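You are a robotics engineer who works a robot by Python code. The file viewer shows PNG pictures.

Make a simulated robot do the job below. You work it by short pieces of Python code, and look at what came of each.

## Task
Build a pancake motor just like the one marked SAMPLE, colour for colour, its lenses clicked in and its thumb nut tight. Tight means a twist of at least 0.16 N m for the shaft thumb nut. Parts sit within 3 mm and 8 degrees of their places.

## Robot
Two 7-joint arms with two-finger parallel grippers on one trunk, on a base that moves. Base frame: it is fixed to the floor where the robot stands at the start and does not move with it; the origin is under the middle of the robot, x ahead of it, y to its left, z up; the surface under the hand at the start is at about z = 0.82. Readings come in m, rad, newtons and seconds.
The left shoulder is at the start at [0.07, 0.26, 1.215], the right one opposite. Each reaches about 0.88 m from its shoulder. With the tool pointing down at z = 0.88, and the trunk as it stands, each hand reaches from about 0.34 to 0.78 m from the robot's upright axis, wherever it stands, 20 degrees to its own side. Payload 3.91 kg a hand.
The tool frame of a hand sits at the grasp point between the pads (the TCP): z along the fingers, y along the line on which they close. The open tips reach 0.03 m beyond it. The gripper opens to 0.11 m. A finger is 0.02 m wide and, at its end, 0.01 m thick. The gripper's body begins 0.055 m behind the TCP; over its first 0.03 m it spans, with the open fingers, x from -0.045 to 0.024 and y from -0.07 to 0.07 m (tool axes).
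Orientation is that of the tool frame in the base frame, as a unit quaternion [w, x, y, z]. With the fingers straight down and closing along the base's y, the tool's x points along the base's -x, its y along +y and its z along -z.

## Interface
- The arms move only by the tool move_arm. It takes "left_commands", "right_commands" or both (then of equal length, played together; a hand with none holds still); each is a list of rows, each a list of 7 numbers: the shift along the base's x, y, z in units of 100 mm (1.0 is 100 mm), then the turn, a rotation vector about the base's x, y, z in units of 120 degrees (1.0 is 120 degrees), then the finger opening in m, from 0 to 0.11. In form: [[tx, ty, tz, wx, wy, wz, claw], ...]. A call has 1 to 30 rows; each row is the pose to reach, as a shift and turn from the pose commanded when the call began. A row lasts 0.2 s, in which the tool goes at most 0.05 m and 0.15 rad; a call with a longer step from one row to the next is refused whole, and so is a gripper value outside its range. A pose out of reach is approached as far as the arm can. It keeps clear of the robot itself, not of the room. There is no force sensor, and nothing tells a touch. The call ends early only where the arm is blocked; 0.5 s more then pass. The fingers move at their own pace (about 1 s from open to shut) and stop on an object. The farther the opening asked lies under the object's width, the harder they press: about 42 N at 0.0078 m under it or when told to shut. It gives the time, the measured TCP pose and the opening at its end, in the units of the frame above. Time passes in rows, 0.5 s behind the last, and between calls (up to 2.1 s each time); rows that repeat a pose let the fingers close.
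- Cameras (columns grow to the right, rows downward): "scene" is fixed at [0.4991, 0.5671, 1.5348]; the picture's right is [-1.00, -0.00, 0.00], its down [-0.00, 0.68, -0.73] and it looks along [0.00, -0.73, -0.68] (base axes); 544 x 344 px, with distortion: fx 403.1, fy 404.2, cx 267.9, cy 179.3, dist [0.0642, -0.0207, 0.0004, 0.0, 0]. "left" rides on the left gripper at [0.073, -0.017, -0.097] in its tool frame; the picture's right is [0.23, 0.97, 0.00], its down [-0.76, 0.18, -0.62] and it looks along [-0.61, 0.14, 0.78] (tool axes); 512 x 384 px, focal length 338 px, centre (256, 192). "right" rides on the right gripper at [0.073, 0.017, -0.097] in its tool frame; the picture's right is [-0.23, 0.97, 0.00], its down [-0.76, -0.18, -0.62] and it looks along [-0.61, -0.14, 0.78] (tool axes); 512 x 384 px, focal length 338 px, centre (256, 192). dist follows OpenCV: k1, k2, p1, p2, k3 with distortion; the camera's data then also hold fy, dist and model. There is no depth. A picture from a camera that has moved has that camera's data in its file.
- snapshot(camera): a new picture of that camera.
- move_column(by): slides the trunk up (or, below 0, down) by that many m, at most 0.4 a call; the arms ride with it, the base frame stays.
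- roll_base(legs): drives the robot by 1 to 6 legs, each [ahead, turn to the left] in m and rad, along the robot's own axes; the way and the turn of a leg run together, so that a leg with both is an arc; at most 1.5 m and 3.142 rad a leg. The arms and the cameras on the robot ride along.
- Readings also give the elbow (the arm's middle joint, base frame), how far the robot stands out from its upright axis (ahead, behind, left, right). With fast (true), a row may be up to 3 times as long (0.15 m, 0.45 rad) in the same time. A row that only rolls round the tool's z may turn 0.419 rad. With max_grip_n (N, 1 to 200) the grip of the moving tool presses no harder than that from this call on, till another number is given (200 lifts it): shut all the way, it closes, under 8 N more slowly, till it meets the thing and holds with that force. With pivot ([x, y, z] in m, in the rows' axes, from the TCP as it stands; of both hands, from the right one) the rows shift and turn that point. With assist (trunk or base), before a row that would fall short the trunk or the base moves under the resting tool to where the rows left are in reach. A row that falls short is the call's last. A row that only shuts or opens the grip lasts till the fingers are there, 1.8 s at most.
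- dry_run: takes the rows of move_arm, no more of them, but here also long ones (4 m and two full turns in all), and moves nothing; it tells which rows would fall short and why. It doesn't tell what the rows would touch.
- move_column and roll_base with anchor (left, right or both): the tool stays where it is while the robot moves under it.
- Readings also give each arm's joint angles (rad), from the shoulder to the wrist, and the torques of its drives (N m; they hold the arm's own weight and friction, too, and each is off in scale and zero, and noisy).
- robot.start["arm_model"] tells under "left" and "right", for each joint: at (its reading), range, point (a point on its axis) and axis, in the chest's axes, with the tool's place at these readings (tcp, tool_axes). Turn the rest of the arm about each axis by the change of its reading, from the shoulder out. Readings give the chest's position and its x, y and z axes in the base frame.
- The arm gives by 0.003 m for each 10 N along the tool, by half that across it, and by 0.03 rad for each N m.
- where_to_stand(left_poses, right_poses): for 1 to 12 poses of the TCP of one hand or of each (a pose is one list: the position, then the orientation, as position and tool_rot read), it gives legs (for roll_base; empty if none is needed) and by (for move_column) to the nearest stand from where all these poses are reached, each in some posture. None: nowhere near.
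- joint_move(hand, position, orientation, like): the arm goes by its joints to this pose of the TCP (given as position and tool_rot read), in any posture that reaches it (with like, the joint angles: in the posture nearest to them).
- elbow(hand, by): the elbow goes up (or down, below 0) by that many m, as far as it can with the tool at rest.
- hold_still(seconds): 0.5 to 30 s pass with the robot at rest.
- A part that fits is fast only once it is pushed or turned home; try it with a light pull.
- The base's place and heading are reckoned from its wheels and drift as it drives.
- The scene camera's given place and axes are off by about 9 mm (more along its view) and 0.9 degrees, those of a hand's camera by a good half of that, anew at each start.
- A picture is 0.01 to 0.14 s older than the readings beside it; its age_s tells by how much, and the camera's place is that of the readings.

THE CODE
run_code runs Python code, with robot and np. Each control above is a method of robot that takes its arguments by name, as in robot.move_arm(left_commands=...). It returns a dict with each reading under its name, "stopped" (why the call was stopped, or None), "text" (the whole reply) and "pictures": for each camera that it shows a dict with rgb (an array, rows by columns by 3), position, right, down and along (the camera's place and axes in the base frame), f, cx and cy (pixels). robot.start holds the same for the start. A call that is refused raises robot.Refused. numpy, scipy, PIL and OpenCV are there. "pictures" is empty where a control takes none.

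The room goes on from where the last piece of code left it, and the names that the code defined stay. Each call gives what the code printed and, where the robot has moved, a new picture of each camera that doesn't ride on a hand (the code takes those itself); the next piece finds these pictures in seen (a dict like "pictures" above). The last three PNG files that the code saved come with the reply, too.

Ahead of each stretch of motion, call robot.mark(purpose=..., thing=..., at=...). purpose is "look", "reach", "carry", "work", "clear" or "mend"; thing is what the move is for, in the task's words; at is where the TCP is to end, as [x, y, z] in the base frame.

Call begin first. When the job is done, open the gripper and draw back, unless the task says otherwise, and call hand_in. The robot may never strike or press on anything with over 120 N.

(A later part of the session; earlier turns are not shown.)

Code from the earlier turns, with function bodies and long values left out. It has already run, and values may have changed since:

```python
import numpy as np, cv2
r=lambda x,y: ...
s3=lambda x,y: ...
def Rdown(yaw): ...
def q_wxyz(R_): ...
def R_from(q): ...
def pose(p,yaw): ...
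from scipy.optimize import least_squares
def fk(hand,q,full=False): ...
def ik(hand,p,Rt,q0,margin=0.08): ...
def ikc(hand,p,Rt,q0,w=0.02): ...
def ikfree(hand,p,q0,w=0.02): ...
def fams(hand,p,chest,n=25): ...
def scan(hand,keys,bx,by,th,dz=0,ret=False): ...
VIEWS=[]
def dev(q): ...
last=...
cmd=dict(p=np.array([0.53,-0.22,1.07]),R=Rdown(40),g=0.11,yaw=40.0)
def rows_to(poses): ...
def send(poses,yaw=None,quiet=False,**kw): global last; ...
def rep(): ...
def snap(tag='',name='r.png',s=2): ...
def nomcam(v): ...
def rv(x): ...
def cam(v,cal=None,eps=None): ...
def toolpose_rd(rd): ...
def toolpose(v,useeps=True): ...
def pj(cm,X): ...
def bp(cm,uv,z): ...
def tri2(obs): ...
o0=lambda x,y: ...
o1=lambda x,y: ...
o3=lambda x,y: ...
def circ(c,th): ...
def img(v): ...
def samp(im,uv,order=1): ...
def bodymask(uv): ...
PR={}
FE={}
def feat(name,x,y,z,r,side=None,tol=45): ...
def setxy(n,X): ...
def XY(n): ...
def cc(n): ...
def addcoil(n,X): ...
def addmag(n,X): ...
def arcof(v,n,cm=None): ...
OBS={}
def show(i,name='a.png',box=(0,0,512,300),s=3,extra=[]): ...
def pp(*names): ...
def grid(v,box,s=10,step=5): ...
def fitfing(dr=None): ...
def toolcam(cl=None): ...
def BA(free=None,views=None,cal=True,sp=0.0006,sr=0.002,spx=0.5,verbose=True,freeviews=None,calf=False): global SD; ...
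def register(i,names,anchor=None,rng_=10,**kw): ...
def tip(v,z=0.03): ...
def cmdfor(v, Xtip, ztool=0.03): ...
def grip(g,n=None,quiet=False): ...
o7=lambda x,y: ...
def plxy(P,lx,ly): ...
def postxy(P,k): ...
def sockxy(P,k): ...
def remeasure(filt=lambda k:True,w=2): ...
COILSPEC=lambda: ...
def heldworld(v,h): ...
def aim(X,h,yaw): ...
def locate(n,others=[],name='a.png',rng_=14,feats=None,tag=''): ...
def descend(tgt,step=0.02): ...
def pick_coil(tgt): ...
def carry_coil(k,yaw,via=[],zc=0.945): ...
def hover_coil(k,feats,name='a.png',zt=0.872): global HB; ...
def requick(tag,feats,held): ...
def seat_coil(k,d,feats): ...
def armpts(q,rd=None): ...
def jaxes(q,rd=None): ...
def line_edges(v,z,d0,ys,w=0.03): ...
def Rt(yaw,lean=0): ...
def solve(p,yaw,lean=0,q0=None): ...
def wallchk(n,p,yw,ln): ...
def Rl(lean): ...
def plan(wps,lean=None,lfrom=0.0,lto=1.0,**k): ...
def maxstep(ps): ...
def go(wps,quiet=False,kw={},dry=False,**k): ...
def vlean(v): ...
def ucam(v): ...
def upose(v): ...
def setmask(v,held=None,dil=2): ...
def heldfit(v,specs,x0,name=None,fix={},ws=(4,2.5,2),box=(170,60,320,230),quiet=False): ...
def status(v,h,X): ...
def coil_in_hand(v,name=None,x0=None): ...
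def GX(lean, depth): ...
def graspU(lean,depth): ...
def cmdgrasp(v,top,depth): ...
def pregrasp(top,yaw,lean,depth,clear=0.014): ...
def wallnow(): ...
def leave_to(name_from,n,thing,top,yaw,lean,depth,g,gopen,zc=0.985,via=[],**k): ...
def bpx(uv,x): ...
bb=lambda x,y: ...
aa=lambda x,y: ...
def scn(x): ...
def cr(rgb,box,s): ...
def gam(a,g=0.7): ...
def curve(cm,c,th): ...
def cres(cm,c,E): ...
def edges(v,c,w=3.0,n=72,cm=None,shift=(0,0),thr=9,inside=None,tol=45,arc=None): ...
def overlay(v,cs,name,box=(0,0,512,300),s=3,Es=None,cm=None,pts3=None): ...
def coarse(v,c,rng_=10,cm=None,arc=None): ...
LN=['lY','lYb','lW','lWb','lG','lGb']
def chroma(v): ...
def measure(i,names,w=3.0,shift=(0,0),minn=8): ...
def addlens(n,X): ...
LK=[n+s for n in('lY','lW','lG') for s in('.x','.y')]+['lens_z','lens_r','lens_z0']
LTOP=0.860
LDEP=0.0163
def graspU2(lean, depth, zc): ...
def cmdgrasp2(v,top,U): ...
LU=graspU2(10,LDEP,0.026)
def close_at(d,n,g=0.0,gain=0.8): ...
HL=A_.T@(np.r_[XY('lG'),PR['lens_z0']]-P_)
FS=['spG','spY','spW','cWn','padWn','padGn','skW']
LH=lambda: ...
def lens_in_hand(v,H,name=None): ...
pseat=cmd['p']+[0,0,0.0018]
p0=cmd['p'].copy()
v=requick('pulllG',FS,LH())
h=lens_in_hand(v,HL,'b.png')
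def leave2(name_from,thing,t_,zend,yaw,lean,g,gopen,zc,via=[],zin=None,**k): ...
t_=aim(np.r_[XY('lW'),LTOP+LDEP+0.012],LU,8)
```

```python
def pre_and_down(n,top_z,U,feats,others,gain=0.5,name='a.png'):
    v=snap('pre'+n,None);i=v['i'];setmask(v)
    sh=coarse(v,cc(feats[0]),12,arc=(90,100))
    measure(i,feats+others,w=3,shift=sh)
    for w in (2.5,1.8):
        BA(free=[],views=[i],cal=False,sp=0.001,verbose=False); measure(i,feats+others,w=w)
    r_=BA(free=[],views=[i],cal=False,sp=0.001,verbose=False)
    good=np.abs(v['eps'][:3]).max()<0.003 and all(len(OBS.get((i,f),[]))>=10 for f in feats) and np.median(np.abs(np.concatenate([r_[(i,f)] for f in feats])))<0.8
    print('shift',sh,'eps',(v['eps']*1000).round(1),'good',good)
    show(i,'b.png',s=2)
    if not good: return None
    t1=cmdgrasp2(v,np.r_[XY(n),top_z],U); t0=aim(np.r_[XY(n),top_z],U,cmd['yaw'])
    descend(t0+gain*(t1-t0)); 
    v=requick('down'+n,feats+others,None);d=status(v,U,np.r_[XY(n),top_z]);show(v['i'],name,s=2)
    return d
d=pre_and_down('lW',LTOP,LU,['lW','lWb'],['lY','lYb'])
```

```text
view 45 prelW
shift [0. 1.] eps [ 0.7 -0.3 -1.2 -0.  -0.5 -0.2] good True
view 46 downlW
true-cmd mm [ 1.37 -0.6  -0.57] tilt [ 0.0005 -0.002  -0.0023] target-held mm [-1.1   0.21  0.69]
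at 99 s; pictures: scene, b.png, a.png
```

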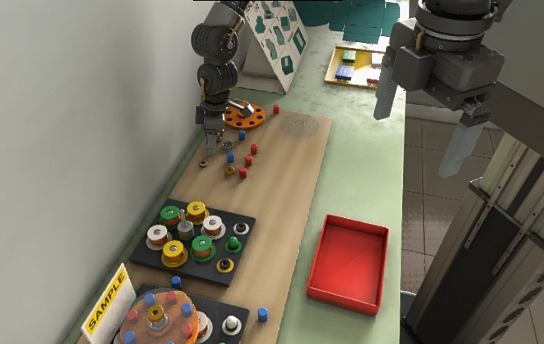

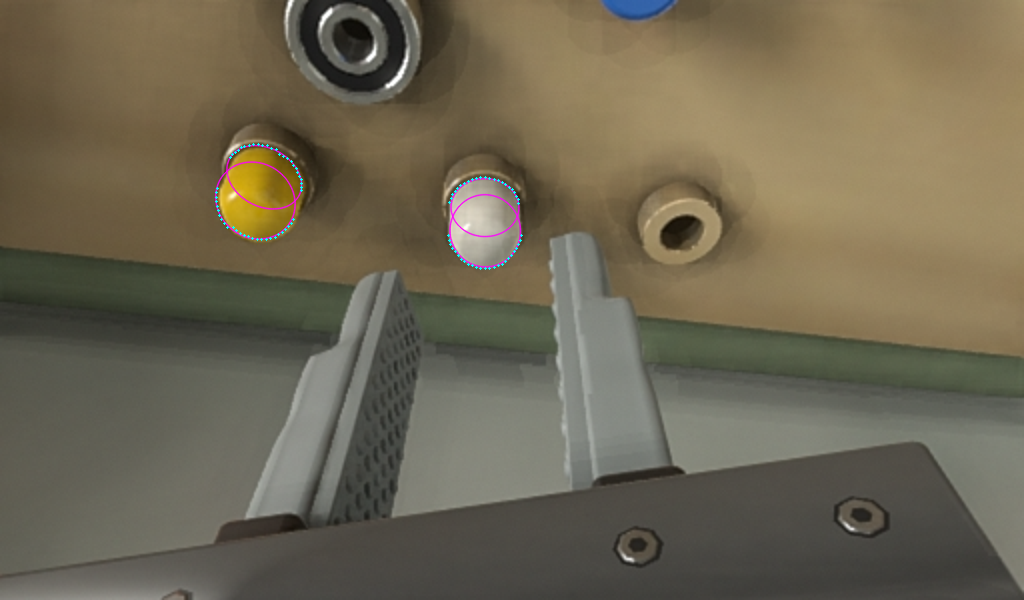

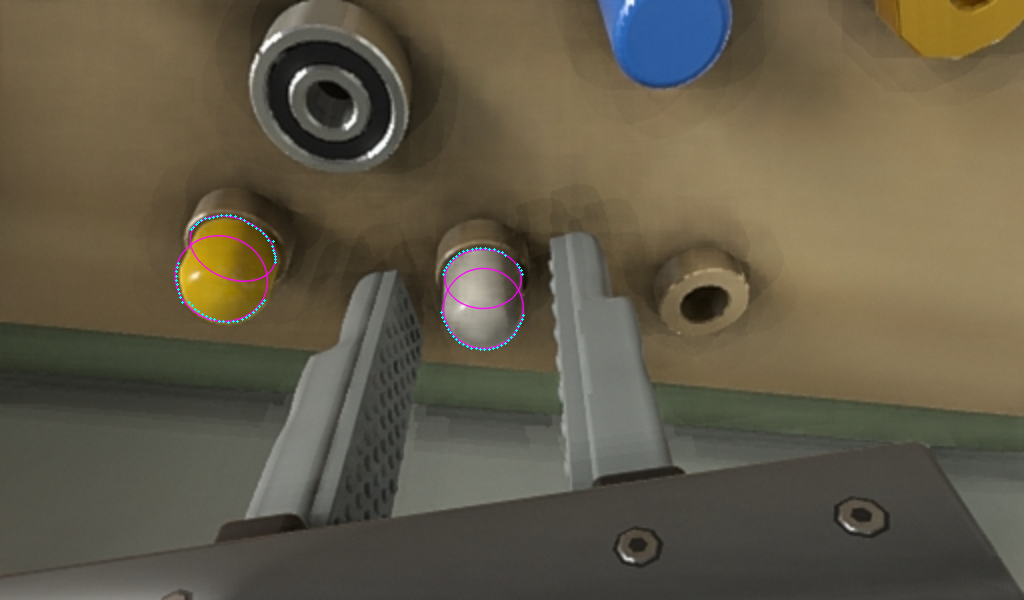

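```python
for k in [k for k in OBS if k[1]=='bear']: OBS.pop(k)
PR.update(bear_r=0.0135,bear_r2=0.0107,bear_r3=0.0068,bear_h=0.0045,bear_z0=0.8335)
feat('bear','bear.x','bear.y','bear_z','bear_r',side=('top',85),tol=0)
feat('bear2','bear.x','bear.y','bear_z','bear_r2',side=('bot',120),tol=30)
feat('bear3','bear.x','bear.y','bear_z','bear_r3',side=('top',120),tol=0)
feat('bearb','bear.x','bear.y','bear_z0','bear_r',side=('bot',80),tol=0)
for n in LN: FE[n]['chr']=False
FE['lWb']['side']=('bot',75);FE['lYb']['side']=('bot',75)
for k in [k for k in OBS if k[1] in LN and k[0]<37]: OBS.pop(k)
BK=['bear.x','bear.y','bear_z','bear_r','bear_r2','bear_r3','bear_z0']
for w in (3,2,1.5):
    for i in (0,1,3,38,39,45,46): measure(i,['bear','bear2','bear3'],w=w)
    for i in (38,39,46): measure(i,['blue2','nut'],w=w)
    remeasure(lambda k:k[1] in LN,w=1.3)
    BA(free=BK+LK,cal=False,freeviews=[37,38,39,45,46],views=[0,1,3,37,38,39,45,46],sp=0.0008,verbose=(w==1.5))
pp('bear','lens','lW.x','lW.y','lY.x','lY.y','lG.x','lG.y')
P_,A_=upose(VIEWS[39]);print('green shoulder in hand',A_.T@(np.r_[XY('lG'),PR['lens_z0']]-P_)*1000)
d=status(VIEWS[46],LU,np.r_[XY('lW'),LTOP]);show(46,'a.png',(70,0,400,200),5);show(39,'b.png',(0,0,400,200),4);
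```

```text
median |res| 0.145 bad: [((1, 'bear'), 0.8), ((38, 'bear3'), 0.6)]
 eps 37 [-1.6 -1.5  0.1 -0.1  0.5 -0.6]
 eps 38 [ 0.2 -0.5  0.4  1.9 -0.7 -2.8]
 eps 39 [-1.1 -0.2 -1.2  2.4 -0.1 -2. ]
 eps 45 [-0.  -0.3 -0.6  0.3 -0.3 -0.1]
 eps 46 [ 0.   0.8 -0.8  1.3 -0.6 -2.2]
bear_z=0.8439±0.2  bear_r=0.0139±0.0  bear_r2=0.0110±0.0  bear.x=0.6114±0.1  bear.y=-0.3148±0.1  lens_z=0.8513±0.3  lens_r=0.0090±0.0  lens_z0=0.8416±0.3  lens_r0=0.0090  lY.x=0.6434±0.2  lY.y=-0.3453±0.2  lW.x=0.6574±0.2  lW.y=-0.2924±0.1  lG.x=0.6712±0.3  lG.y=-0.2395±0.1  bear_r3=0.0072±0.0  bear_h=0.0045  bear_z0=0.8335
green shoulder in hand [-5.139   0.2775 31.2099]
true-cmd mm [ 0.97 -0.71 -0.36] tilt [ 0.0015 -0.0022 -0.0039] target-held mm [-0.98  0.21  0.48]
at 99 s; pictures: a.png, b.png
```

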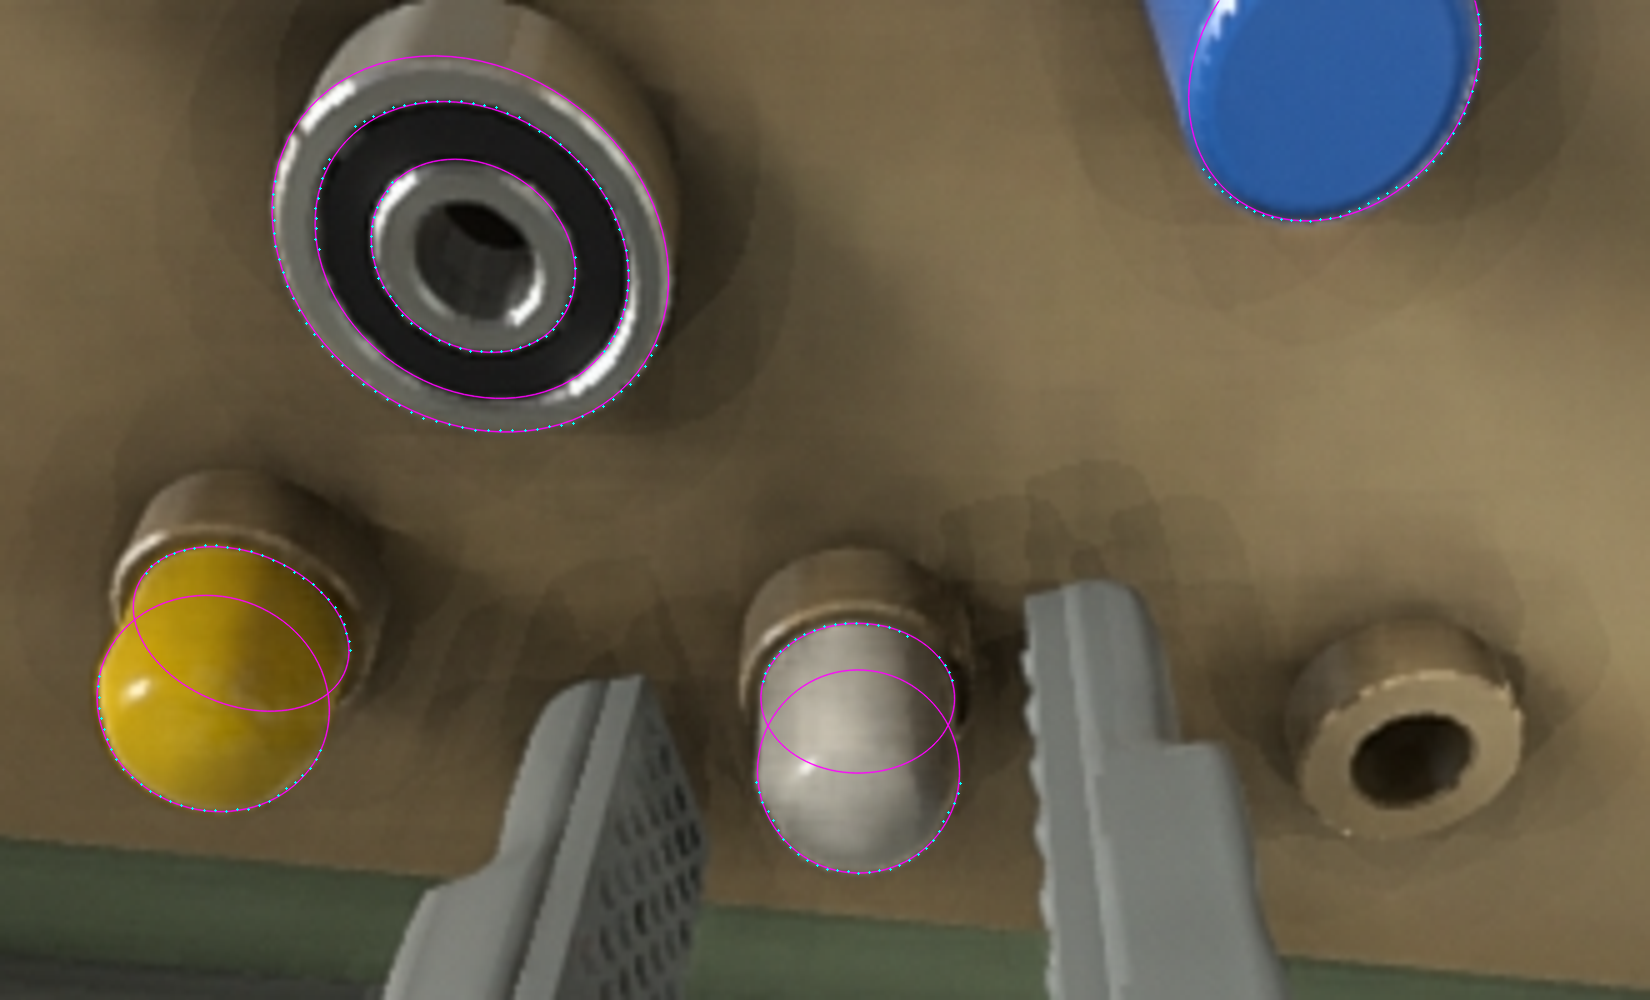

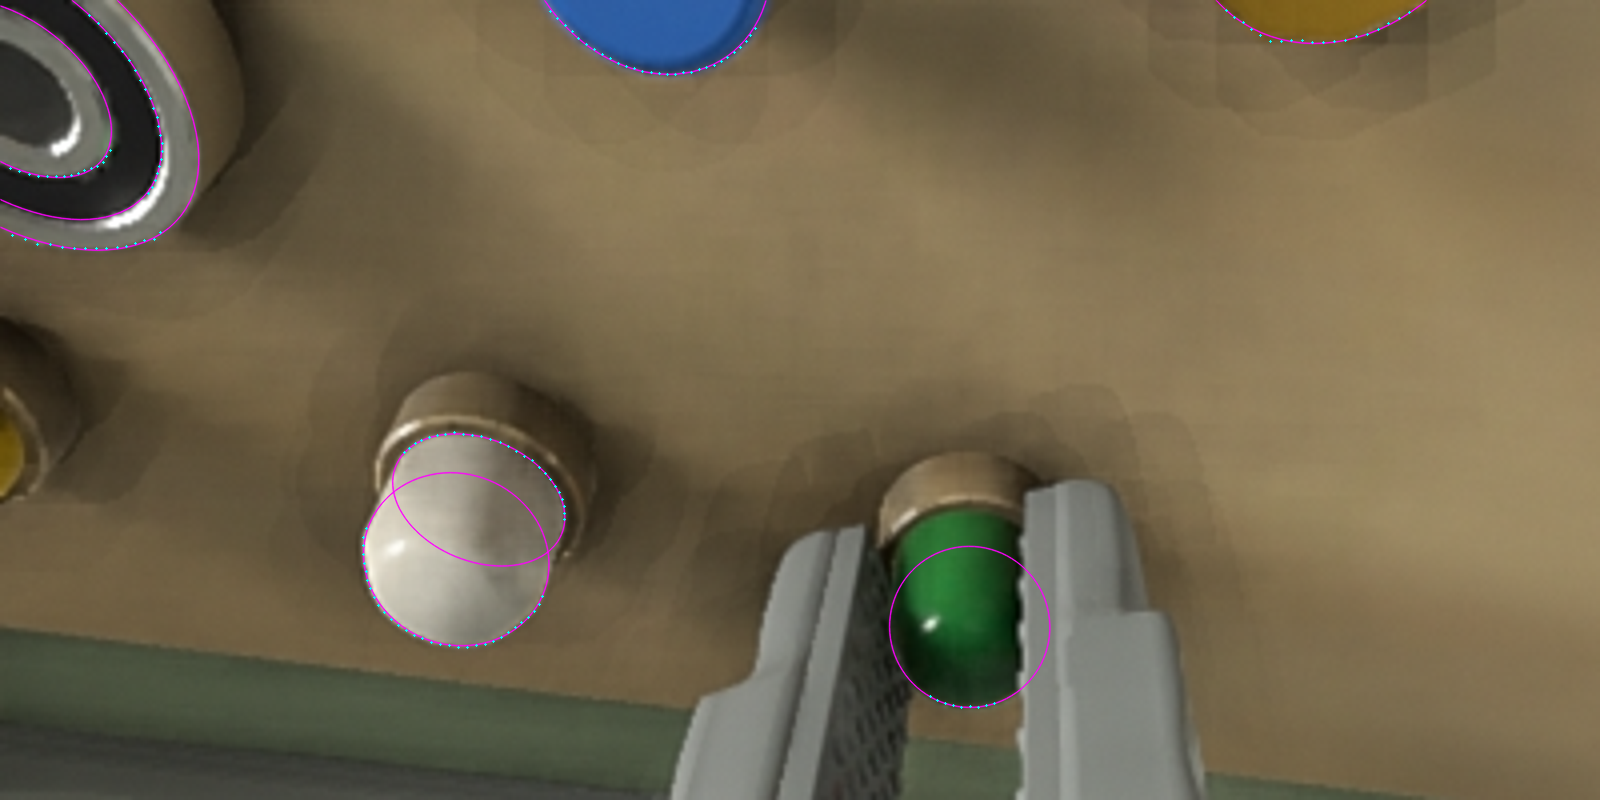

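```python
def grasp_lens(n,others):
    grip(0.0,45)
    assert 0.015<last['right_finger_gap']<0.0195
    v=requick('grasp'+n,[n,n+'b']+others,None)
    P_,A_=upose(v);H=A_.T@(np.r_[XY(n),PR['lens_z0']]-P_);print('shoulder in hand',H*1000,v['eps']*1000)
    show(v['i'],'b.png',s=2);H[1]=0.0001
    return H
HL=grasp_lens('lW',['lY','lYb','bear','bear2','bear3','blue2','nut'])
t_=aim(sockxy(PR,'W')+[PR['pl.kz']+0.0115],HL,38)
robot.mark(purpose='carry',thing='white lens',at=[float(t_[0]),float(t_[1]),0.888])
go([np.r_[cmd['p'][:2],0.93],np.r_[t_[:2],0.935],t_],yaw=38,rad=0.028,yfrom=0.2,yto=0.85)
```

```text
t 100.0 pos [ 0.6551 -0.2925  0.873 ] err mm [ 2.2  0.  -0.1] rot [ 0.002 -0.002 -0.003] gap 0.0167 
  q [ 1.178  1.197 -1.953  1.623 -0.686 -0.284  2.231] tq [13.46  7.53  6.14 -0.48  0.29 -0.46  0.01]
view 47 grasplW
shoulder in hand [-3.4309  0.3614 31.268 ] [-0.1433  0.8343 -0.5836  1.5796 -1.9868 -2.2988]
t 103.1 pos [ 0.5548 -0.0136  0.8977] err mm [-1.9 -0.1 -0.5] rot [ 0.002 -0.001 -0.004] gap 0.0167 
  q [ 1.25   0.648 -1.915  1.897 -1.018 -0.555  2.506] tq [19.54  2.41  7.01  1.28  0.18 -0.44  0.04]
at 103 s; pictures: scene, b.png
```

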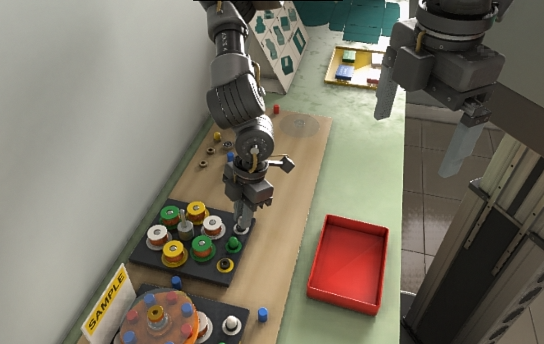

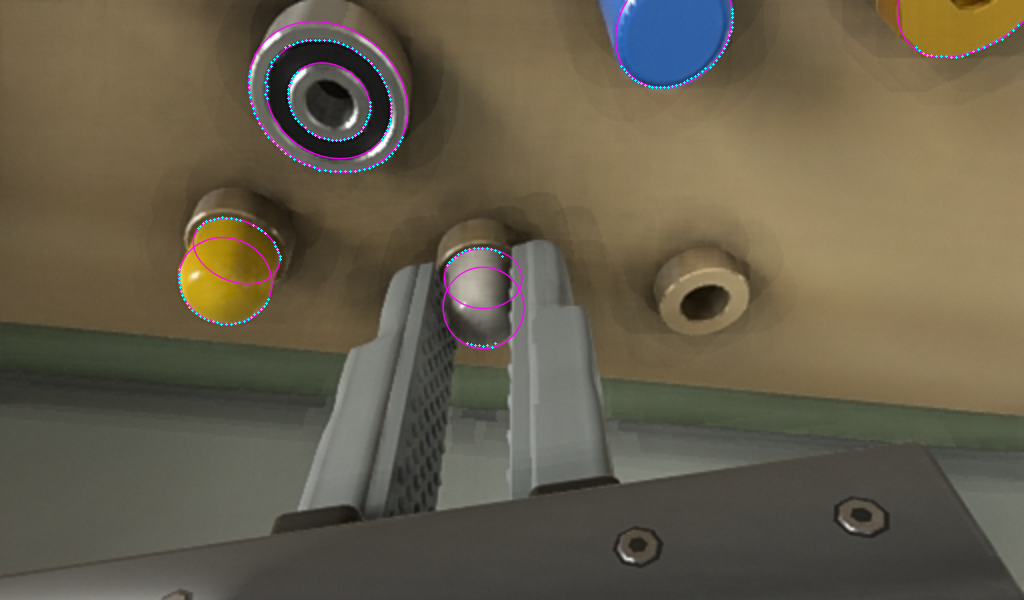

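```python
FS=['spW','spG','cWn','padWn','cY','padY']
v=requick('hoverlW',FS,LH());h=lens_in_hand(v,HL,'b.png');d=status(v,HL,sockxy(PR,'W')+[PR['pl.kz']]);show(v['i'],'a.png',s=2);
```

```text
view 48 hoverlW
lens in hand (x fixed) [-3.43  0.13 31.84] [24, 10] dome res 0.8
true-cmd mm [-3.05 -0.06 -0.36] tilt [-0.0016 -0.0002 -0.0069] target-held mm [  3.03   0.13 -11.14]
at 103 s; pictures: b.png, a.png
```

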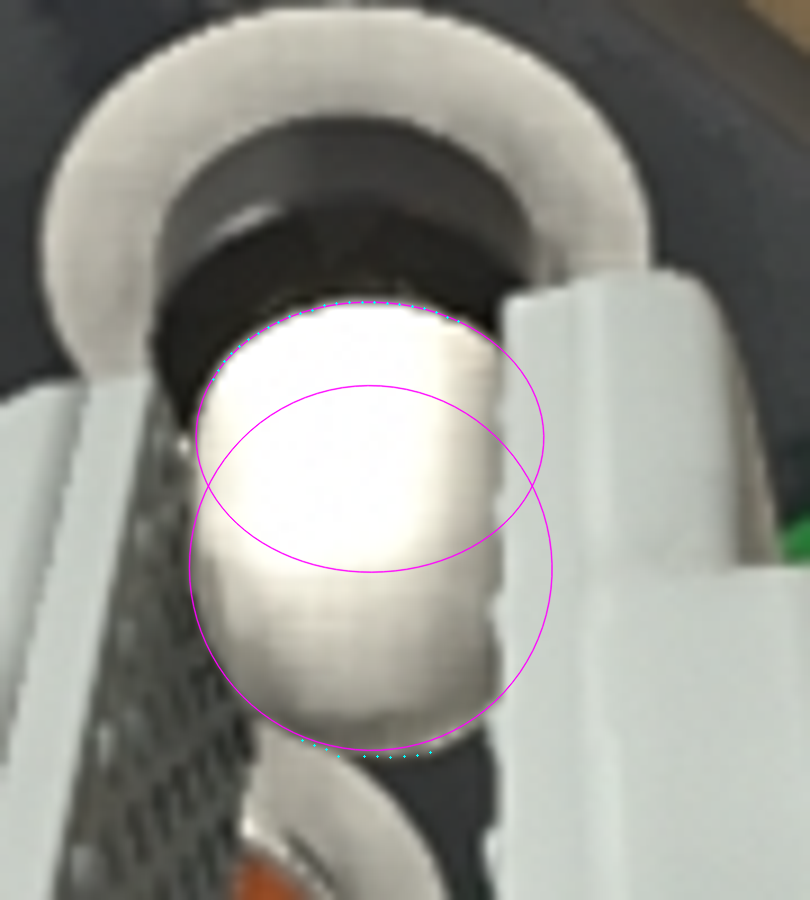

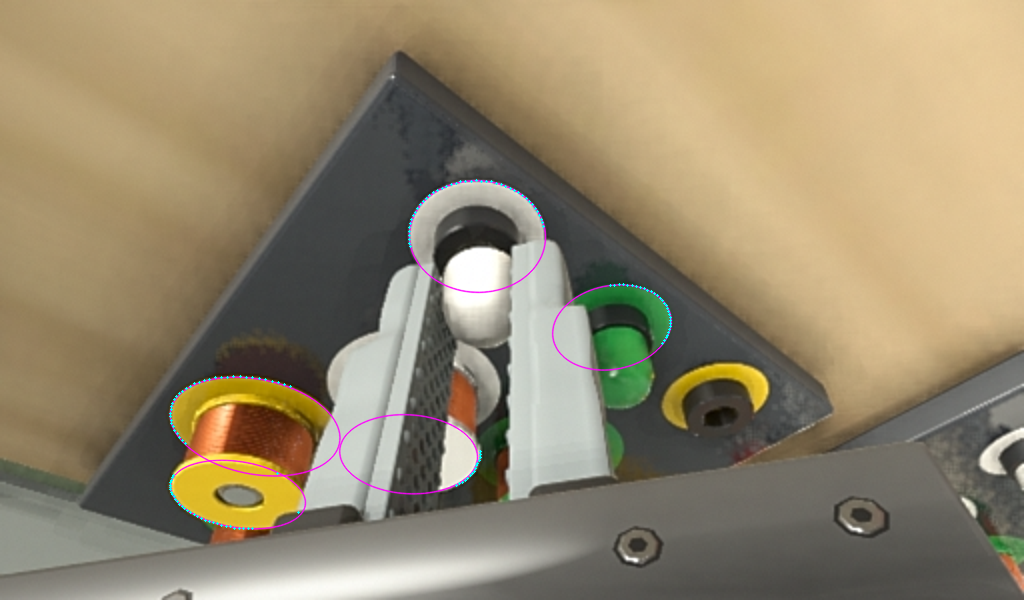

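```python
def click_lens(k,d,FS,thing):
    X=sockxy(PR,k)+[PR['pl.kz']]
    for it in range(2):
        if np.hypot(d[0],d[1])<0.0007: break
        p0=cmd['p']+[d[0]*0.9,d[1]*0.9,0]; dz=max(0,-d[2]-0.0085)
        send([(p0+[0,0,-dz*f_],cmd['R'],0.0) for f_ in [0.5,1]],quiet=True)
        v=requick('mouth'+k,FS,LH());d=status(v,HL,X)
    if np.hypot(d[0],d[1])>0.0009: print('not centred'); return d
    robot.mark(purpose='work',thing=thing,at=[float(cmd['p'][0]),float(cmd['p'][1]),0.887])
    p0=cmd['p']+[d[0],d[1],0]; g0=-d[2]
    send([(p0+[0,0,-g0*f_],cmd['R'],0.0) for f_ in [0.15,0.45,0.75,1.0,1.1]],quiet=True)
    v=requick('in'+k,FS,LH());h=lens_in_hand(v,HL);d=status(v,HL,X)
    if -d[2]>0.0025: print('not in'); show(v['i'],'a.png'); return d
    lag=toolpose(v)[0][2]-cmd['p'][2]; e0=ERRZ
    pseat=cmd['p']+[0,0,0.1*g0-d[2]]
    send([(pseat+[0,0,-dz],cmd['R'],0.0) for dz in [0.004,0.0065,0.008]],quiet=True)
    v=requick('press'+k,FS,LH());h=lens_in_hand(v,HL);d=status(v,HL,X);rep()
    send([(pseat+[0,0,dz],cmd['R'],0.0) for dz in [-0.002,0.0015,0.003]],quiet=True)
    v=requick('pull'+k,FS,LH());h=lens_in_hand(v,HL,'b.png');d=status(v,HL,X);rep();show(v['i'],'a.png',s=2)
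    return d
ERRZ=0
d=click_lens('W',d,FS,'white lens')
```

```text
view 49 mouthW
true-cmd mm [-2.47 -0.2  -1.  ] tilt [-0.0017 -0.0023 -0.0079] target-held mm [-0.35  0.16 -7.86]
view 50 inW
lens in hand (x fixed) [-3.43  0.16 31.73] [24, 11] dome res 0.86
true-cmd mm [-2.54 -0.63  1.1 ] tilt [-0.0004  0.0026 -0.0045] target-held mm [ 0.23  0.38 -1.31]
view 51 pressW
lens in hand (x fixed) [-3.43  0.16 31.74] [24, 11] dome res 0.82
true-cmd mm [-2.6  -0.55  6.97] tilt [-0.0006  0.0003 -0.0054] target-held mm [ 0.22  0.31 -1.27]
t 106.2 pos [ 0.5574 -0.0145  0.8875] err mm [-1.6 -1.3  6.5] rot [ 0.002 -0.001 -0.002] gap 0.0167 
  q [ 1.227  0.642 -1.911  1.85  -0.99  -0.546  2.459] tq [16.77  2.8   5.89 -1.83  1.07 -1.39 -0.04]
view 52 pullW
lens in hand (x fixed) [-3.43  0.16 31.77] [24, 11] dome res 0.83
true-cmd mm [-2.45 -0.51 -4.05] tilt [-0.0016  0.0038 -0.0037] target-held mm [ 0.19  0.29 -1.24]
t 106.8 pos [ 0.5575 -0.0144  0.8876] err mm [-1.5 -1.2 -4.4] rot [-0.002  0.005 -0.005] gap 0.0167 
  q [ 1.229  0.646 -1.908  1.859 -0.995 -0.546  2.464] tq [25.26  4.69 10.1  -0.28  0.58 -1.94  0.04]
at 107 s; pictures: scene, b.png, a.png
```

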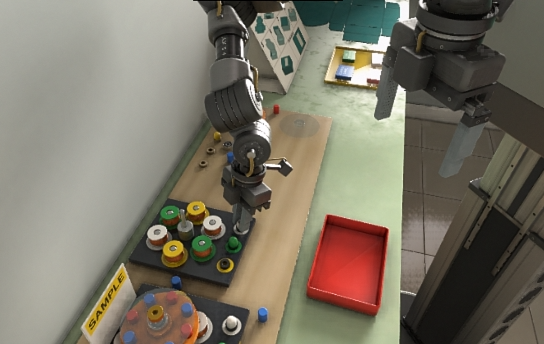

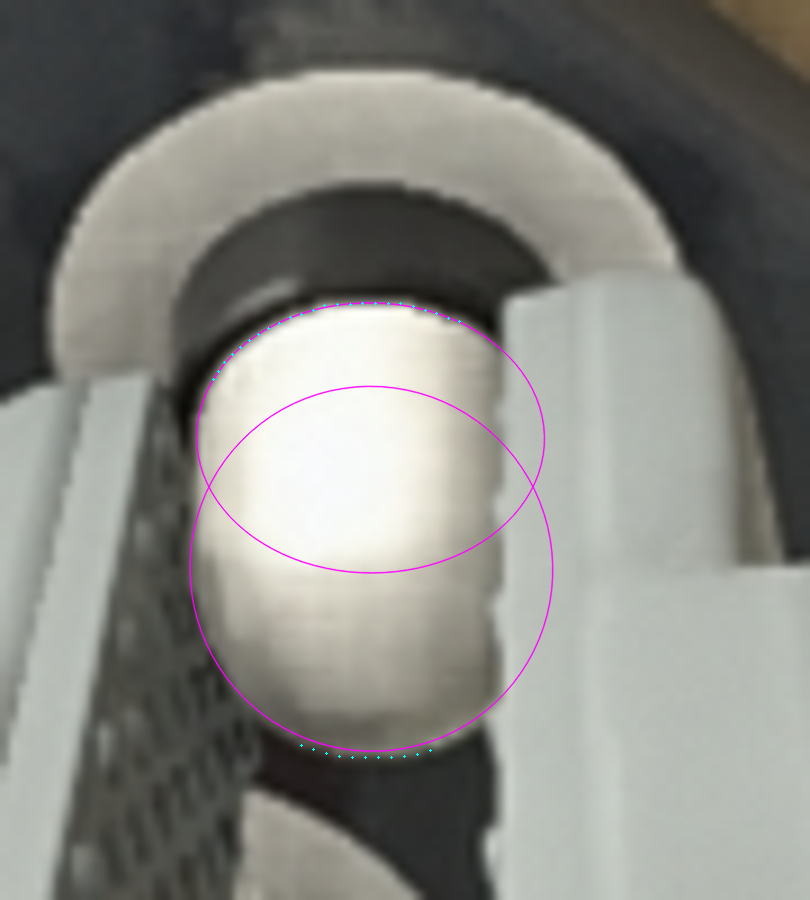

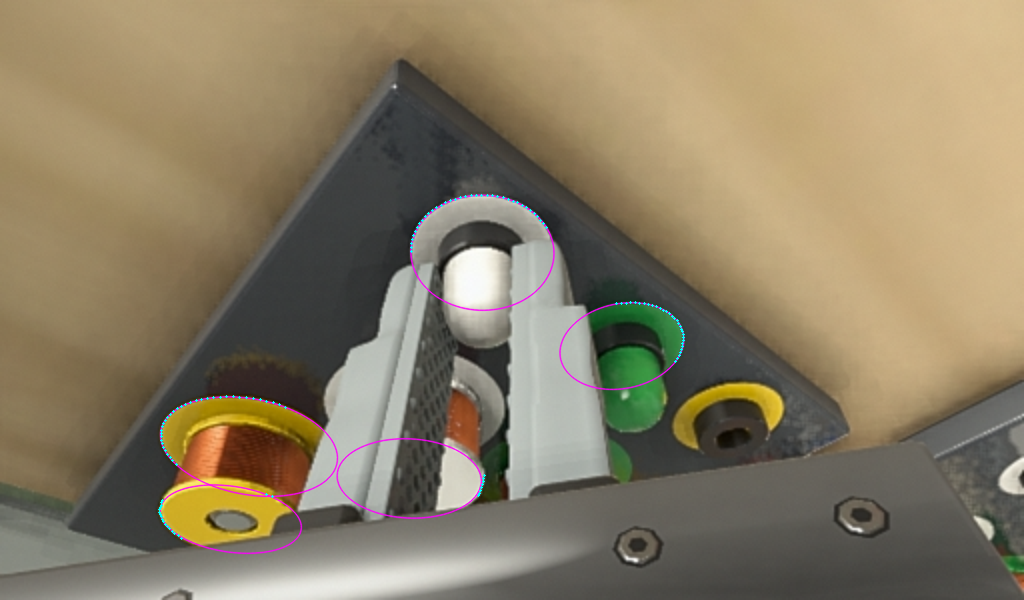

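```python
t_=aim(np.r_[XY('lY'),LTOP+LDEP+0.012],LU,-8)
leave2('white lens','yellow lens',t_,0.873,-8,10,0.032,0.03,0.93,yfrom=0.35)
```

```text
t 111.5 pos [ 0.6394 -0.3463  0.9031] err mm [ 0.4 -1.7  1.6] rot [0.002 0.002 0.001] gap 0.0326 
  q [ 1.206  1.335 -1.932  1.693 -0.75  -0.295  2.443] tq [12.26  7.96  6.77  0.    0.15 -0.54  0.08]
wall ext [0.664 0.747 0.734]
at 112 s; pictures: scene
```

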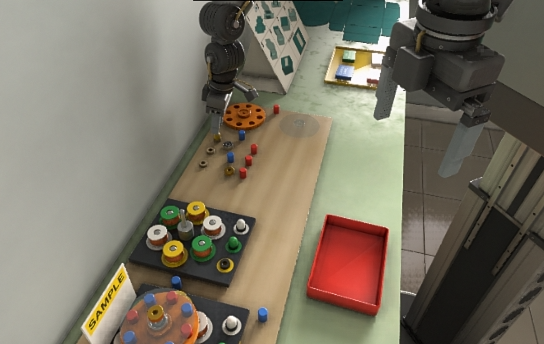

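```python
OT=['bear','bear2','bear3','blue1']
d=pre_and_down('lY',LTOP,LU,['lY','lYb'],OT)
```

```text
view 53 prelY
shift [2. 3.] eps [-1.4 -0.5 -0.8  0.1 -0.  -0.4] good True
view 54 downlY
true-cmd mm [ 0.51 -1.13 -0.27] tilt [ 0.0033  0.001  -0.0037] target-held mm [-0.6   0.55  0.38]
at 113 s; pictures: scene, b.png, a.png
```

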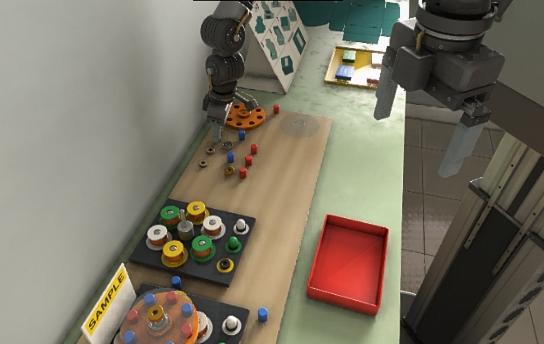

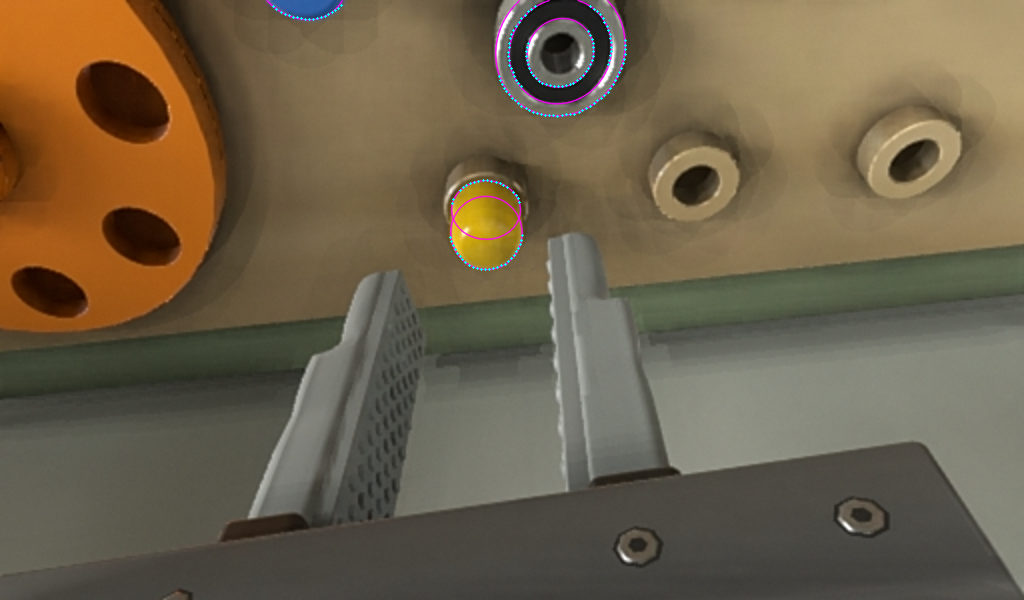

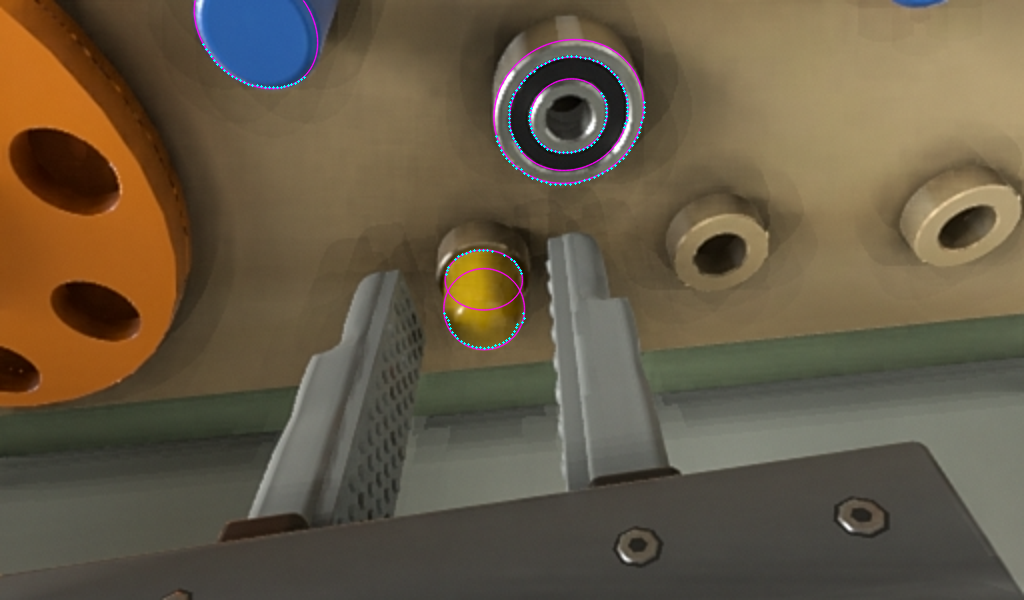

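```python
HL=grasp_lens('lY',OT)
t_=aim(sockxy(PR,'Y')+[PR['pl.kz']+0.0115],HL,48)
robot.mark(purpose='carry',thing='yellow lens',at=[float(t_[0]),float(t_[1]),0.888])
go([np.r_[cmd['p'][:2],0.935],np.r_[t_[:2],0.94],t_],yaw=48,rad=0.028,yfrom=0.1,yto=0.75)
```

```text
t 113.3 pos [ 0.64   -0.3441  0.872 ] err mm [ 0.9 -0.  -1.1] rot [ 0.002  0.002 -0.001] gap 0.0164 
  q [ 1.134  1.283 -1.941  1.623 -0.667 -0.288  2.429] tq [12.41  8.91  6.26 -0.4   0.21 -0.49  0.1 ]
view 55 grasplY
shoulder in hand [-4.1547 -0.4977 31.5528] [ 0.8469  0.2405  0.3822 -0.8698 -1.58   -0.8806]
t 117.3 pos [0.5831 0.0822 0.8979] err mm [-1.2  0.6 -0.6] rot [-0.    -0.001 -0.002] gap 0.0164 
  q [ 1.292  0.421 -1.899  1.614 -1.005 -0.394  2.311] tq [22.88  1.93  7.11  0.53  0.28 -0.56  0.07]
at 117 s; pictures: scene, b.png
```

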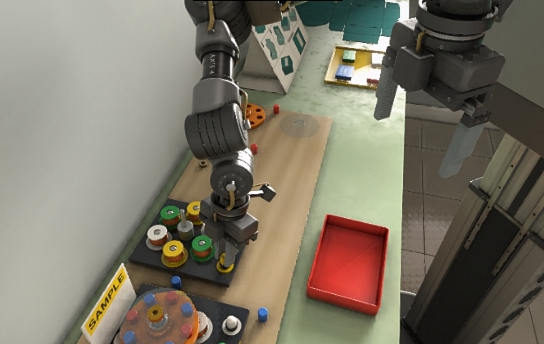

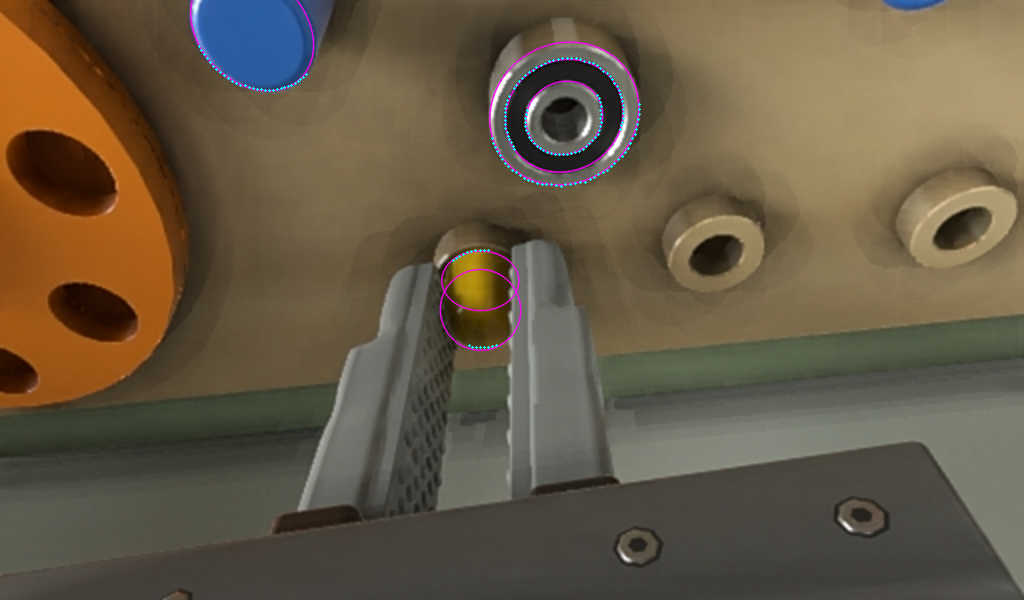

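```python
FS=['spY','spG','cGn','padGn','cYf','cWn']
v=requick('hoverlY',FS,LH());h=lens_in_hand(v,HL,'b.png');d=status(v,HL,sockxy(PR,'Y')+[PR['pl.kz']]);show(v['i'],'a.png',s=3);
```

```text
view 56 hoverlY
lens in hand (x fixed) [-4.15  0.2  32.05] [24, 11] dome res 1.13
true-cmd mm [-0.83  1.27 -0.46] tilt [-0.0014 -0.0006 -0.0033] target-held mm [  0.8   -1.22 -11.04]
at 117 s; pictures: b.png, a.png
```

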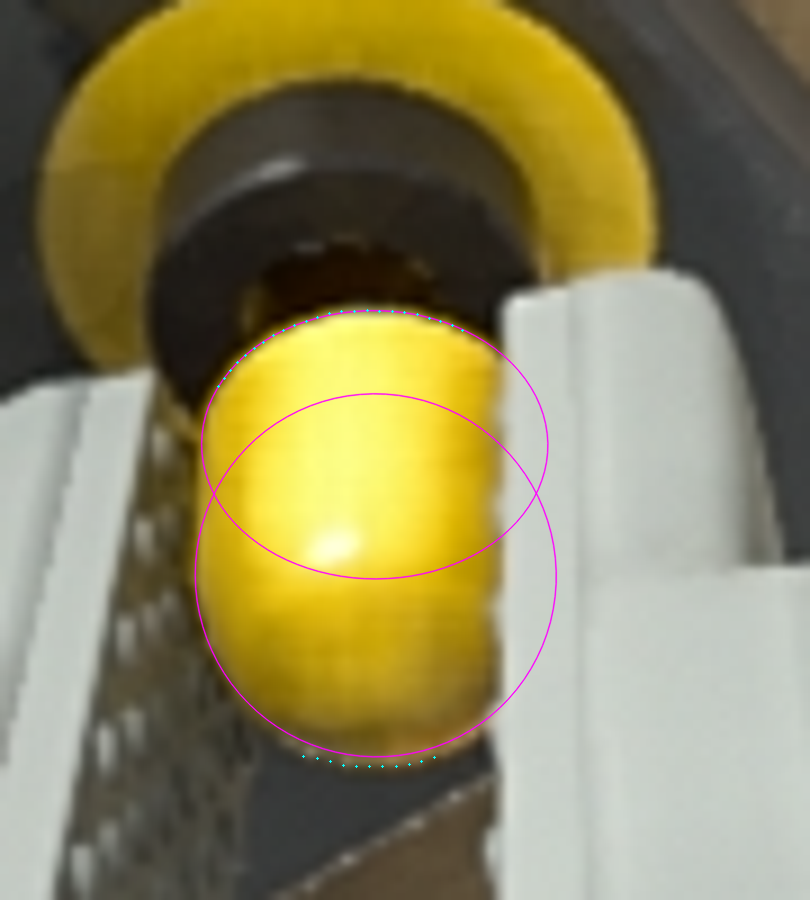

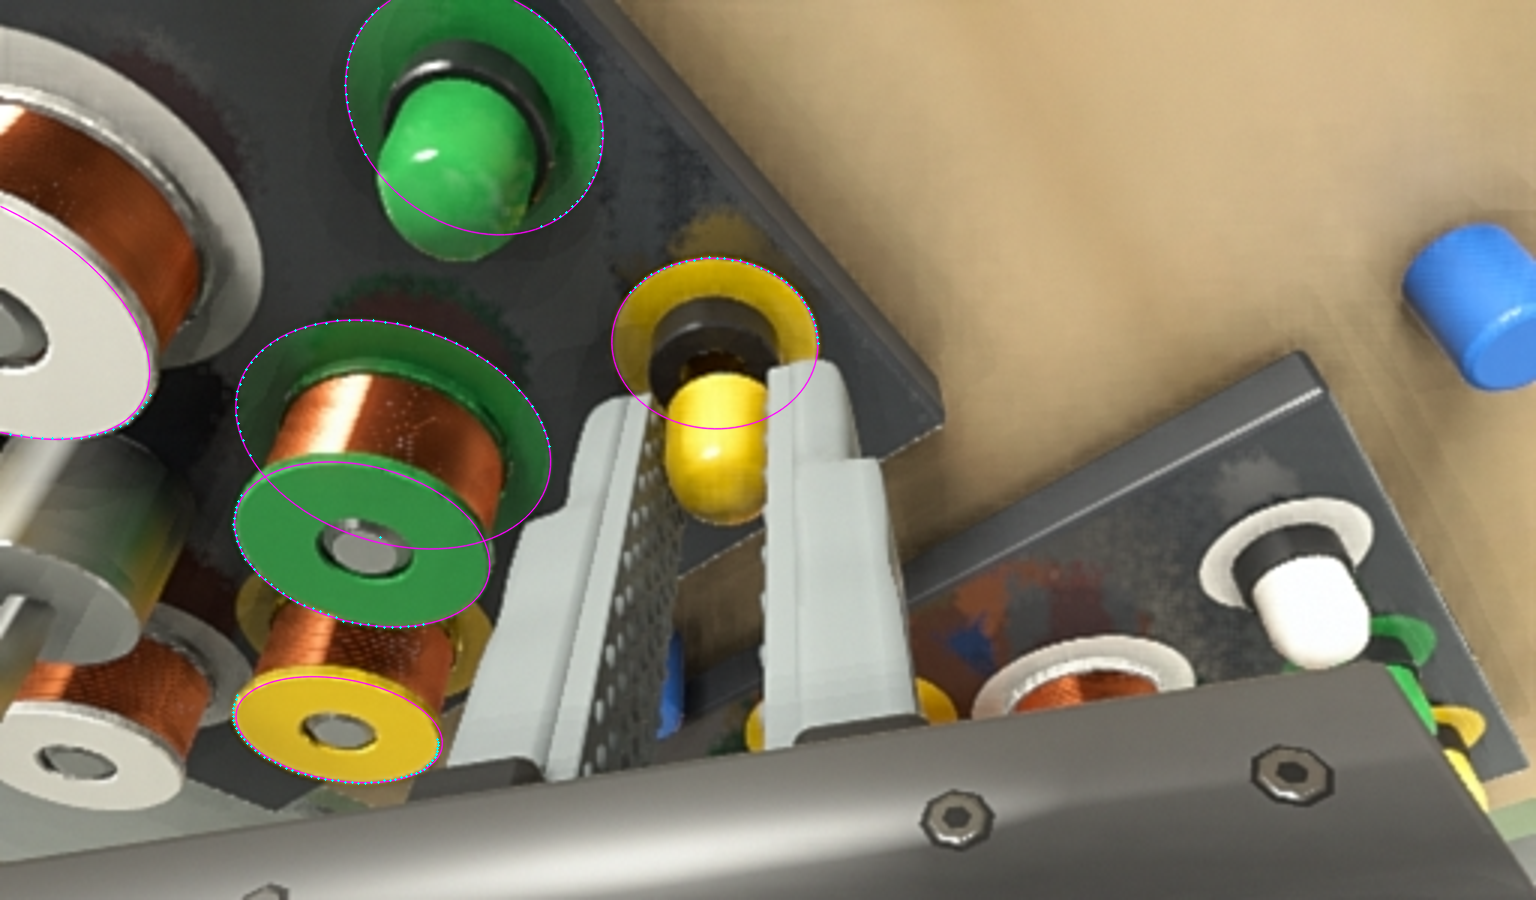

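```python
d=click_lens('Y',d,FS,'yellow lens')
```

```text
view 57 mouthY
true-cmd mm [0.06 1.17 0.44] tilt [-0.0019  0.0014 -0.0046] target-held mm [-0.76 -0.   -9.39]
view 58 mouthY
true-cmd mm [-0.24  0.09 -0.16] tilt [-0.0017  0.0001 -0.0037] target-held mm [ 0.19  1.08 -7.9 ]
not centred
at 119 s; pictures: scene
```

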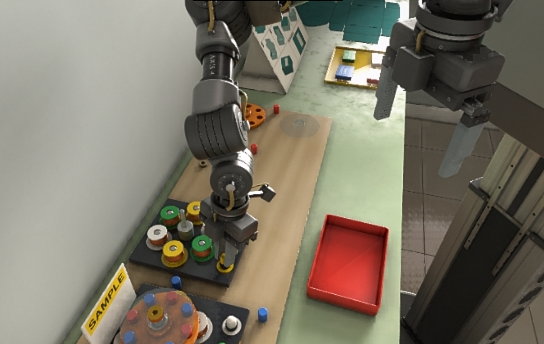

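```python
v=requick('mouthY2',FS,LH());d=status(v,HL,sockxy(PR,'Y')+[PR['pl.kz']])
def click_lens2(k,d,FS,thing):
    X=sockxy(PR,k)+[PR['pl.kz']]
    robot.mark(purpose='work',thing=thing,at=[float(cmd['p'][0]),float(cmd['p'][1]),0.887])
    p0=cmd['p']+[d[0]*0.8,d[1]*0.8,0]; g0=-d[2]
    send([(p0+[0,0,-g0*f_],cmd['R'],0.0) for f_ in [0.1,0.4,0.75,1.0,1.1]],quiet=True)
    v=requick('in'+k,FS,LH());h=lens_in_hand(v,HL);d=status(v,HL,X)
    if -d[2]>0.0025: print('not in'); show(v['i'],'a.png'); return d
    pseat=cmd['p']+[0,0,0.1*g0-d[2]]
    send([(pseat+[0,0,-dz],cmd['R'],0.0) for dz in [0.004,0.0065,0.008]],quiet=True)
    v=requick('press'+k,FS,LH());h=lens_in_hand(v,HL);d=status(v,HL,X);rep()
    send([(pseat+[0,0,dz],cmd['R'],0.0) for dz in [-0.002,0.0015,0.0028]],quiet=True)
    v=requick('pull'+k,FS,LH());h=lens_in_hand(v,HL,'b.png');d=status(v,HL,X);rep();show(v['i'],'a.png',s=2)
    return d
if np.hypot(d[0],d[1])<0.0016: d=click_lens2('Y',d,FS,'yellow lens')
```

```text
view 59 mouthY2
true-cmd mm [-0.23  0.08 -0.16] tilt [-0.0016  0.0002 -0.0036] target-held mm [ 0.19  1.08 -7.91]
view 60 inY
lens in hand (x fixed) [-4.15  0.18 31.95] [24, 11] dome res 0.98
true-cmd mm [-0.48 -0.07  1.91] tilt [-0.001  -0.0022 -0.0036] target-held mm [ 0.21  0.35 -1.29]
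view 61 pressY
lens in hand (x fixed) [-4.15  0.18 31.96] [24, 11] dome res 1.0
true-cmd mm [-0.58 -0.1   7.88] tilt [ 0.     -0.0041 -0.0033] target-held mm [ 0.25  0.35 -1.34]
t 120.8 pos [0.5835 0.0801 0.889 ] err mm [-1.  -1.3  8.6] rot [ 0.    -0.007 -0.001] gap 0.0164 
  q [ 1.269  0.417 -1.899  1.585 -0.984 -0.403  2.283] tq [15.63  1.68  4.35 -0.46  0.41 -0.16  0.  ]
view 62 pullY
lens in hand (x fixed) [-4.15  0.17 32.02] [24, 11] dome res 1.07
true-cmd mm [-0.36  0.6   1.27] tilt [-0.0027  0.0002 -0.0051] target-held mm [ 0.16 -0.27 -5.51]
t 121.8 pos [0.584  0.0814 0.8917] err mm [-0.5 -0.   0.5] rot [-0.002 -0.002 -0.003] gap 0.0164 
  q [ 1.276  0.419 -1.892  1.597 -1.002 -0.4    2.295] tq [22.8   1.23  7.92  0.93  0.63 -0.56  0.05]
at 122 s; pictures: scene, b.png, a.png
```

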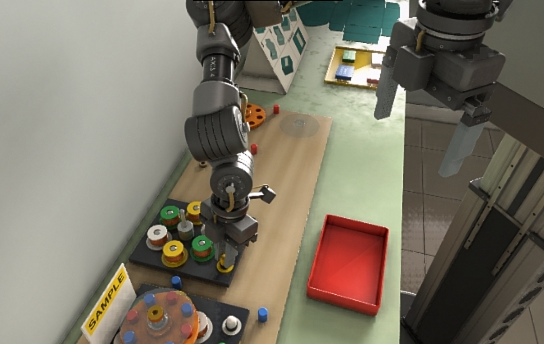

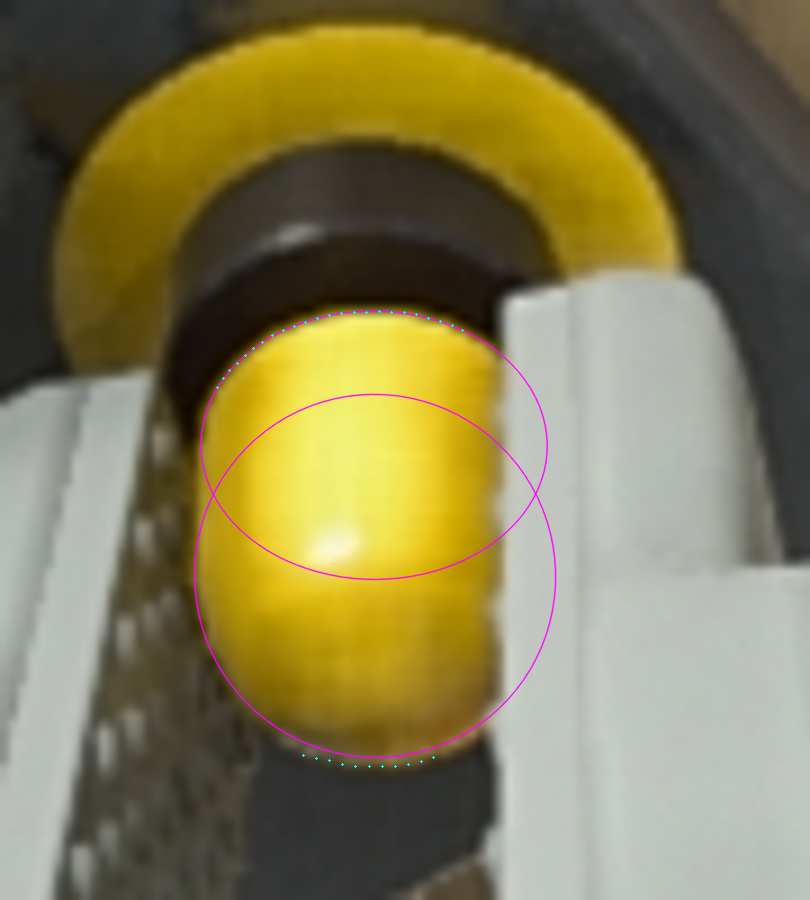

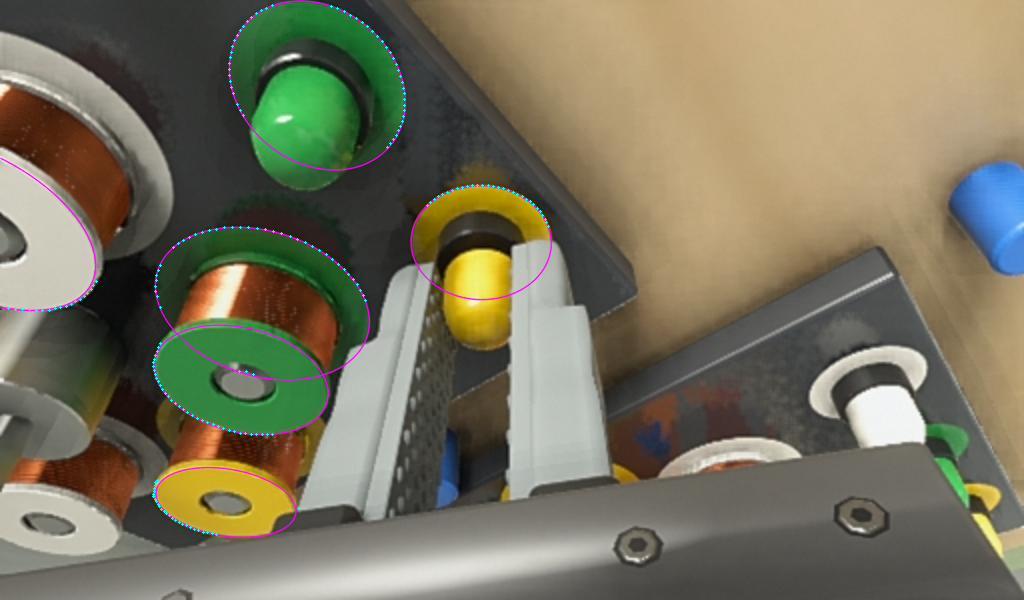

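```python
robot.mark(purpose='mend',thing='yellow lens',at=[float(cmd['p'][0]),float(cmd['p'][1]),0.8985])
p0=cmd['p'].copy()
send([(p0+[0,0,dz],cmd['R'],0.0) for dz in [0.003,0.006,0.007]])
```

```text
t 122.5 pos [0.5837 0.0832 0.9002] err mm [-0.8  1.8  2. ] rot [ 0.001 -0.    -0.003] gap 0.0164 
  q [ 1.288  0.424 -1.885  1.616 -1.016 -0.398  2.309] tq [22.15  2.07  7.7   0.57  0.22 -0.34 -0.01]
at 123 s; pictures: scene
```

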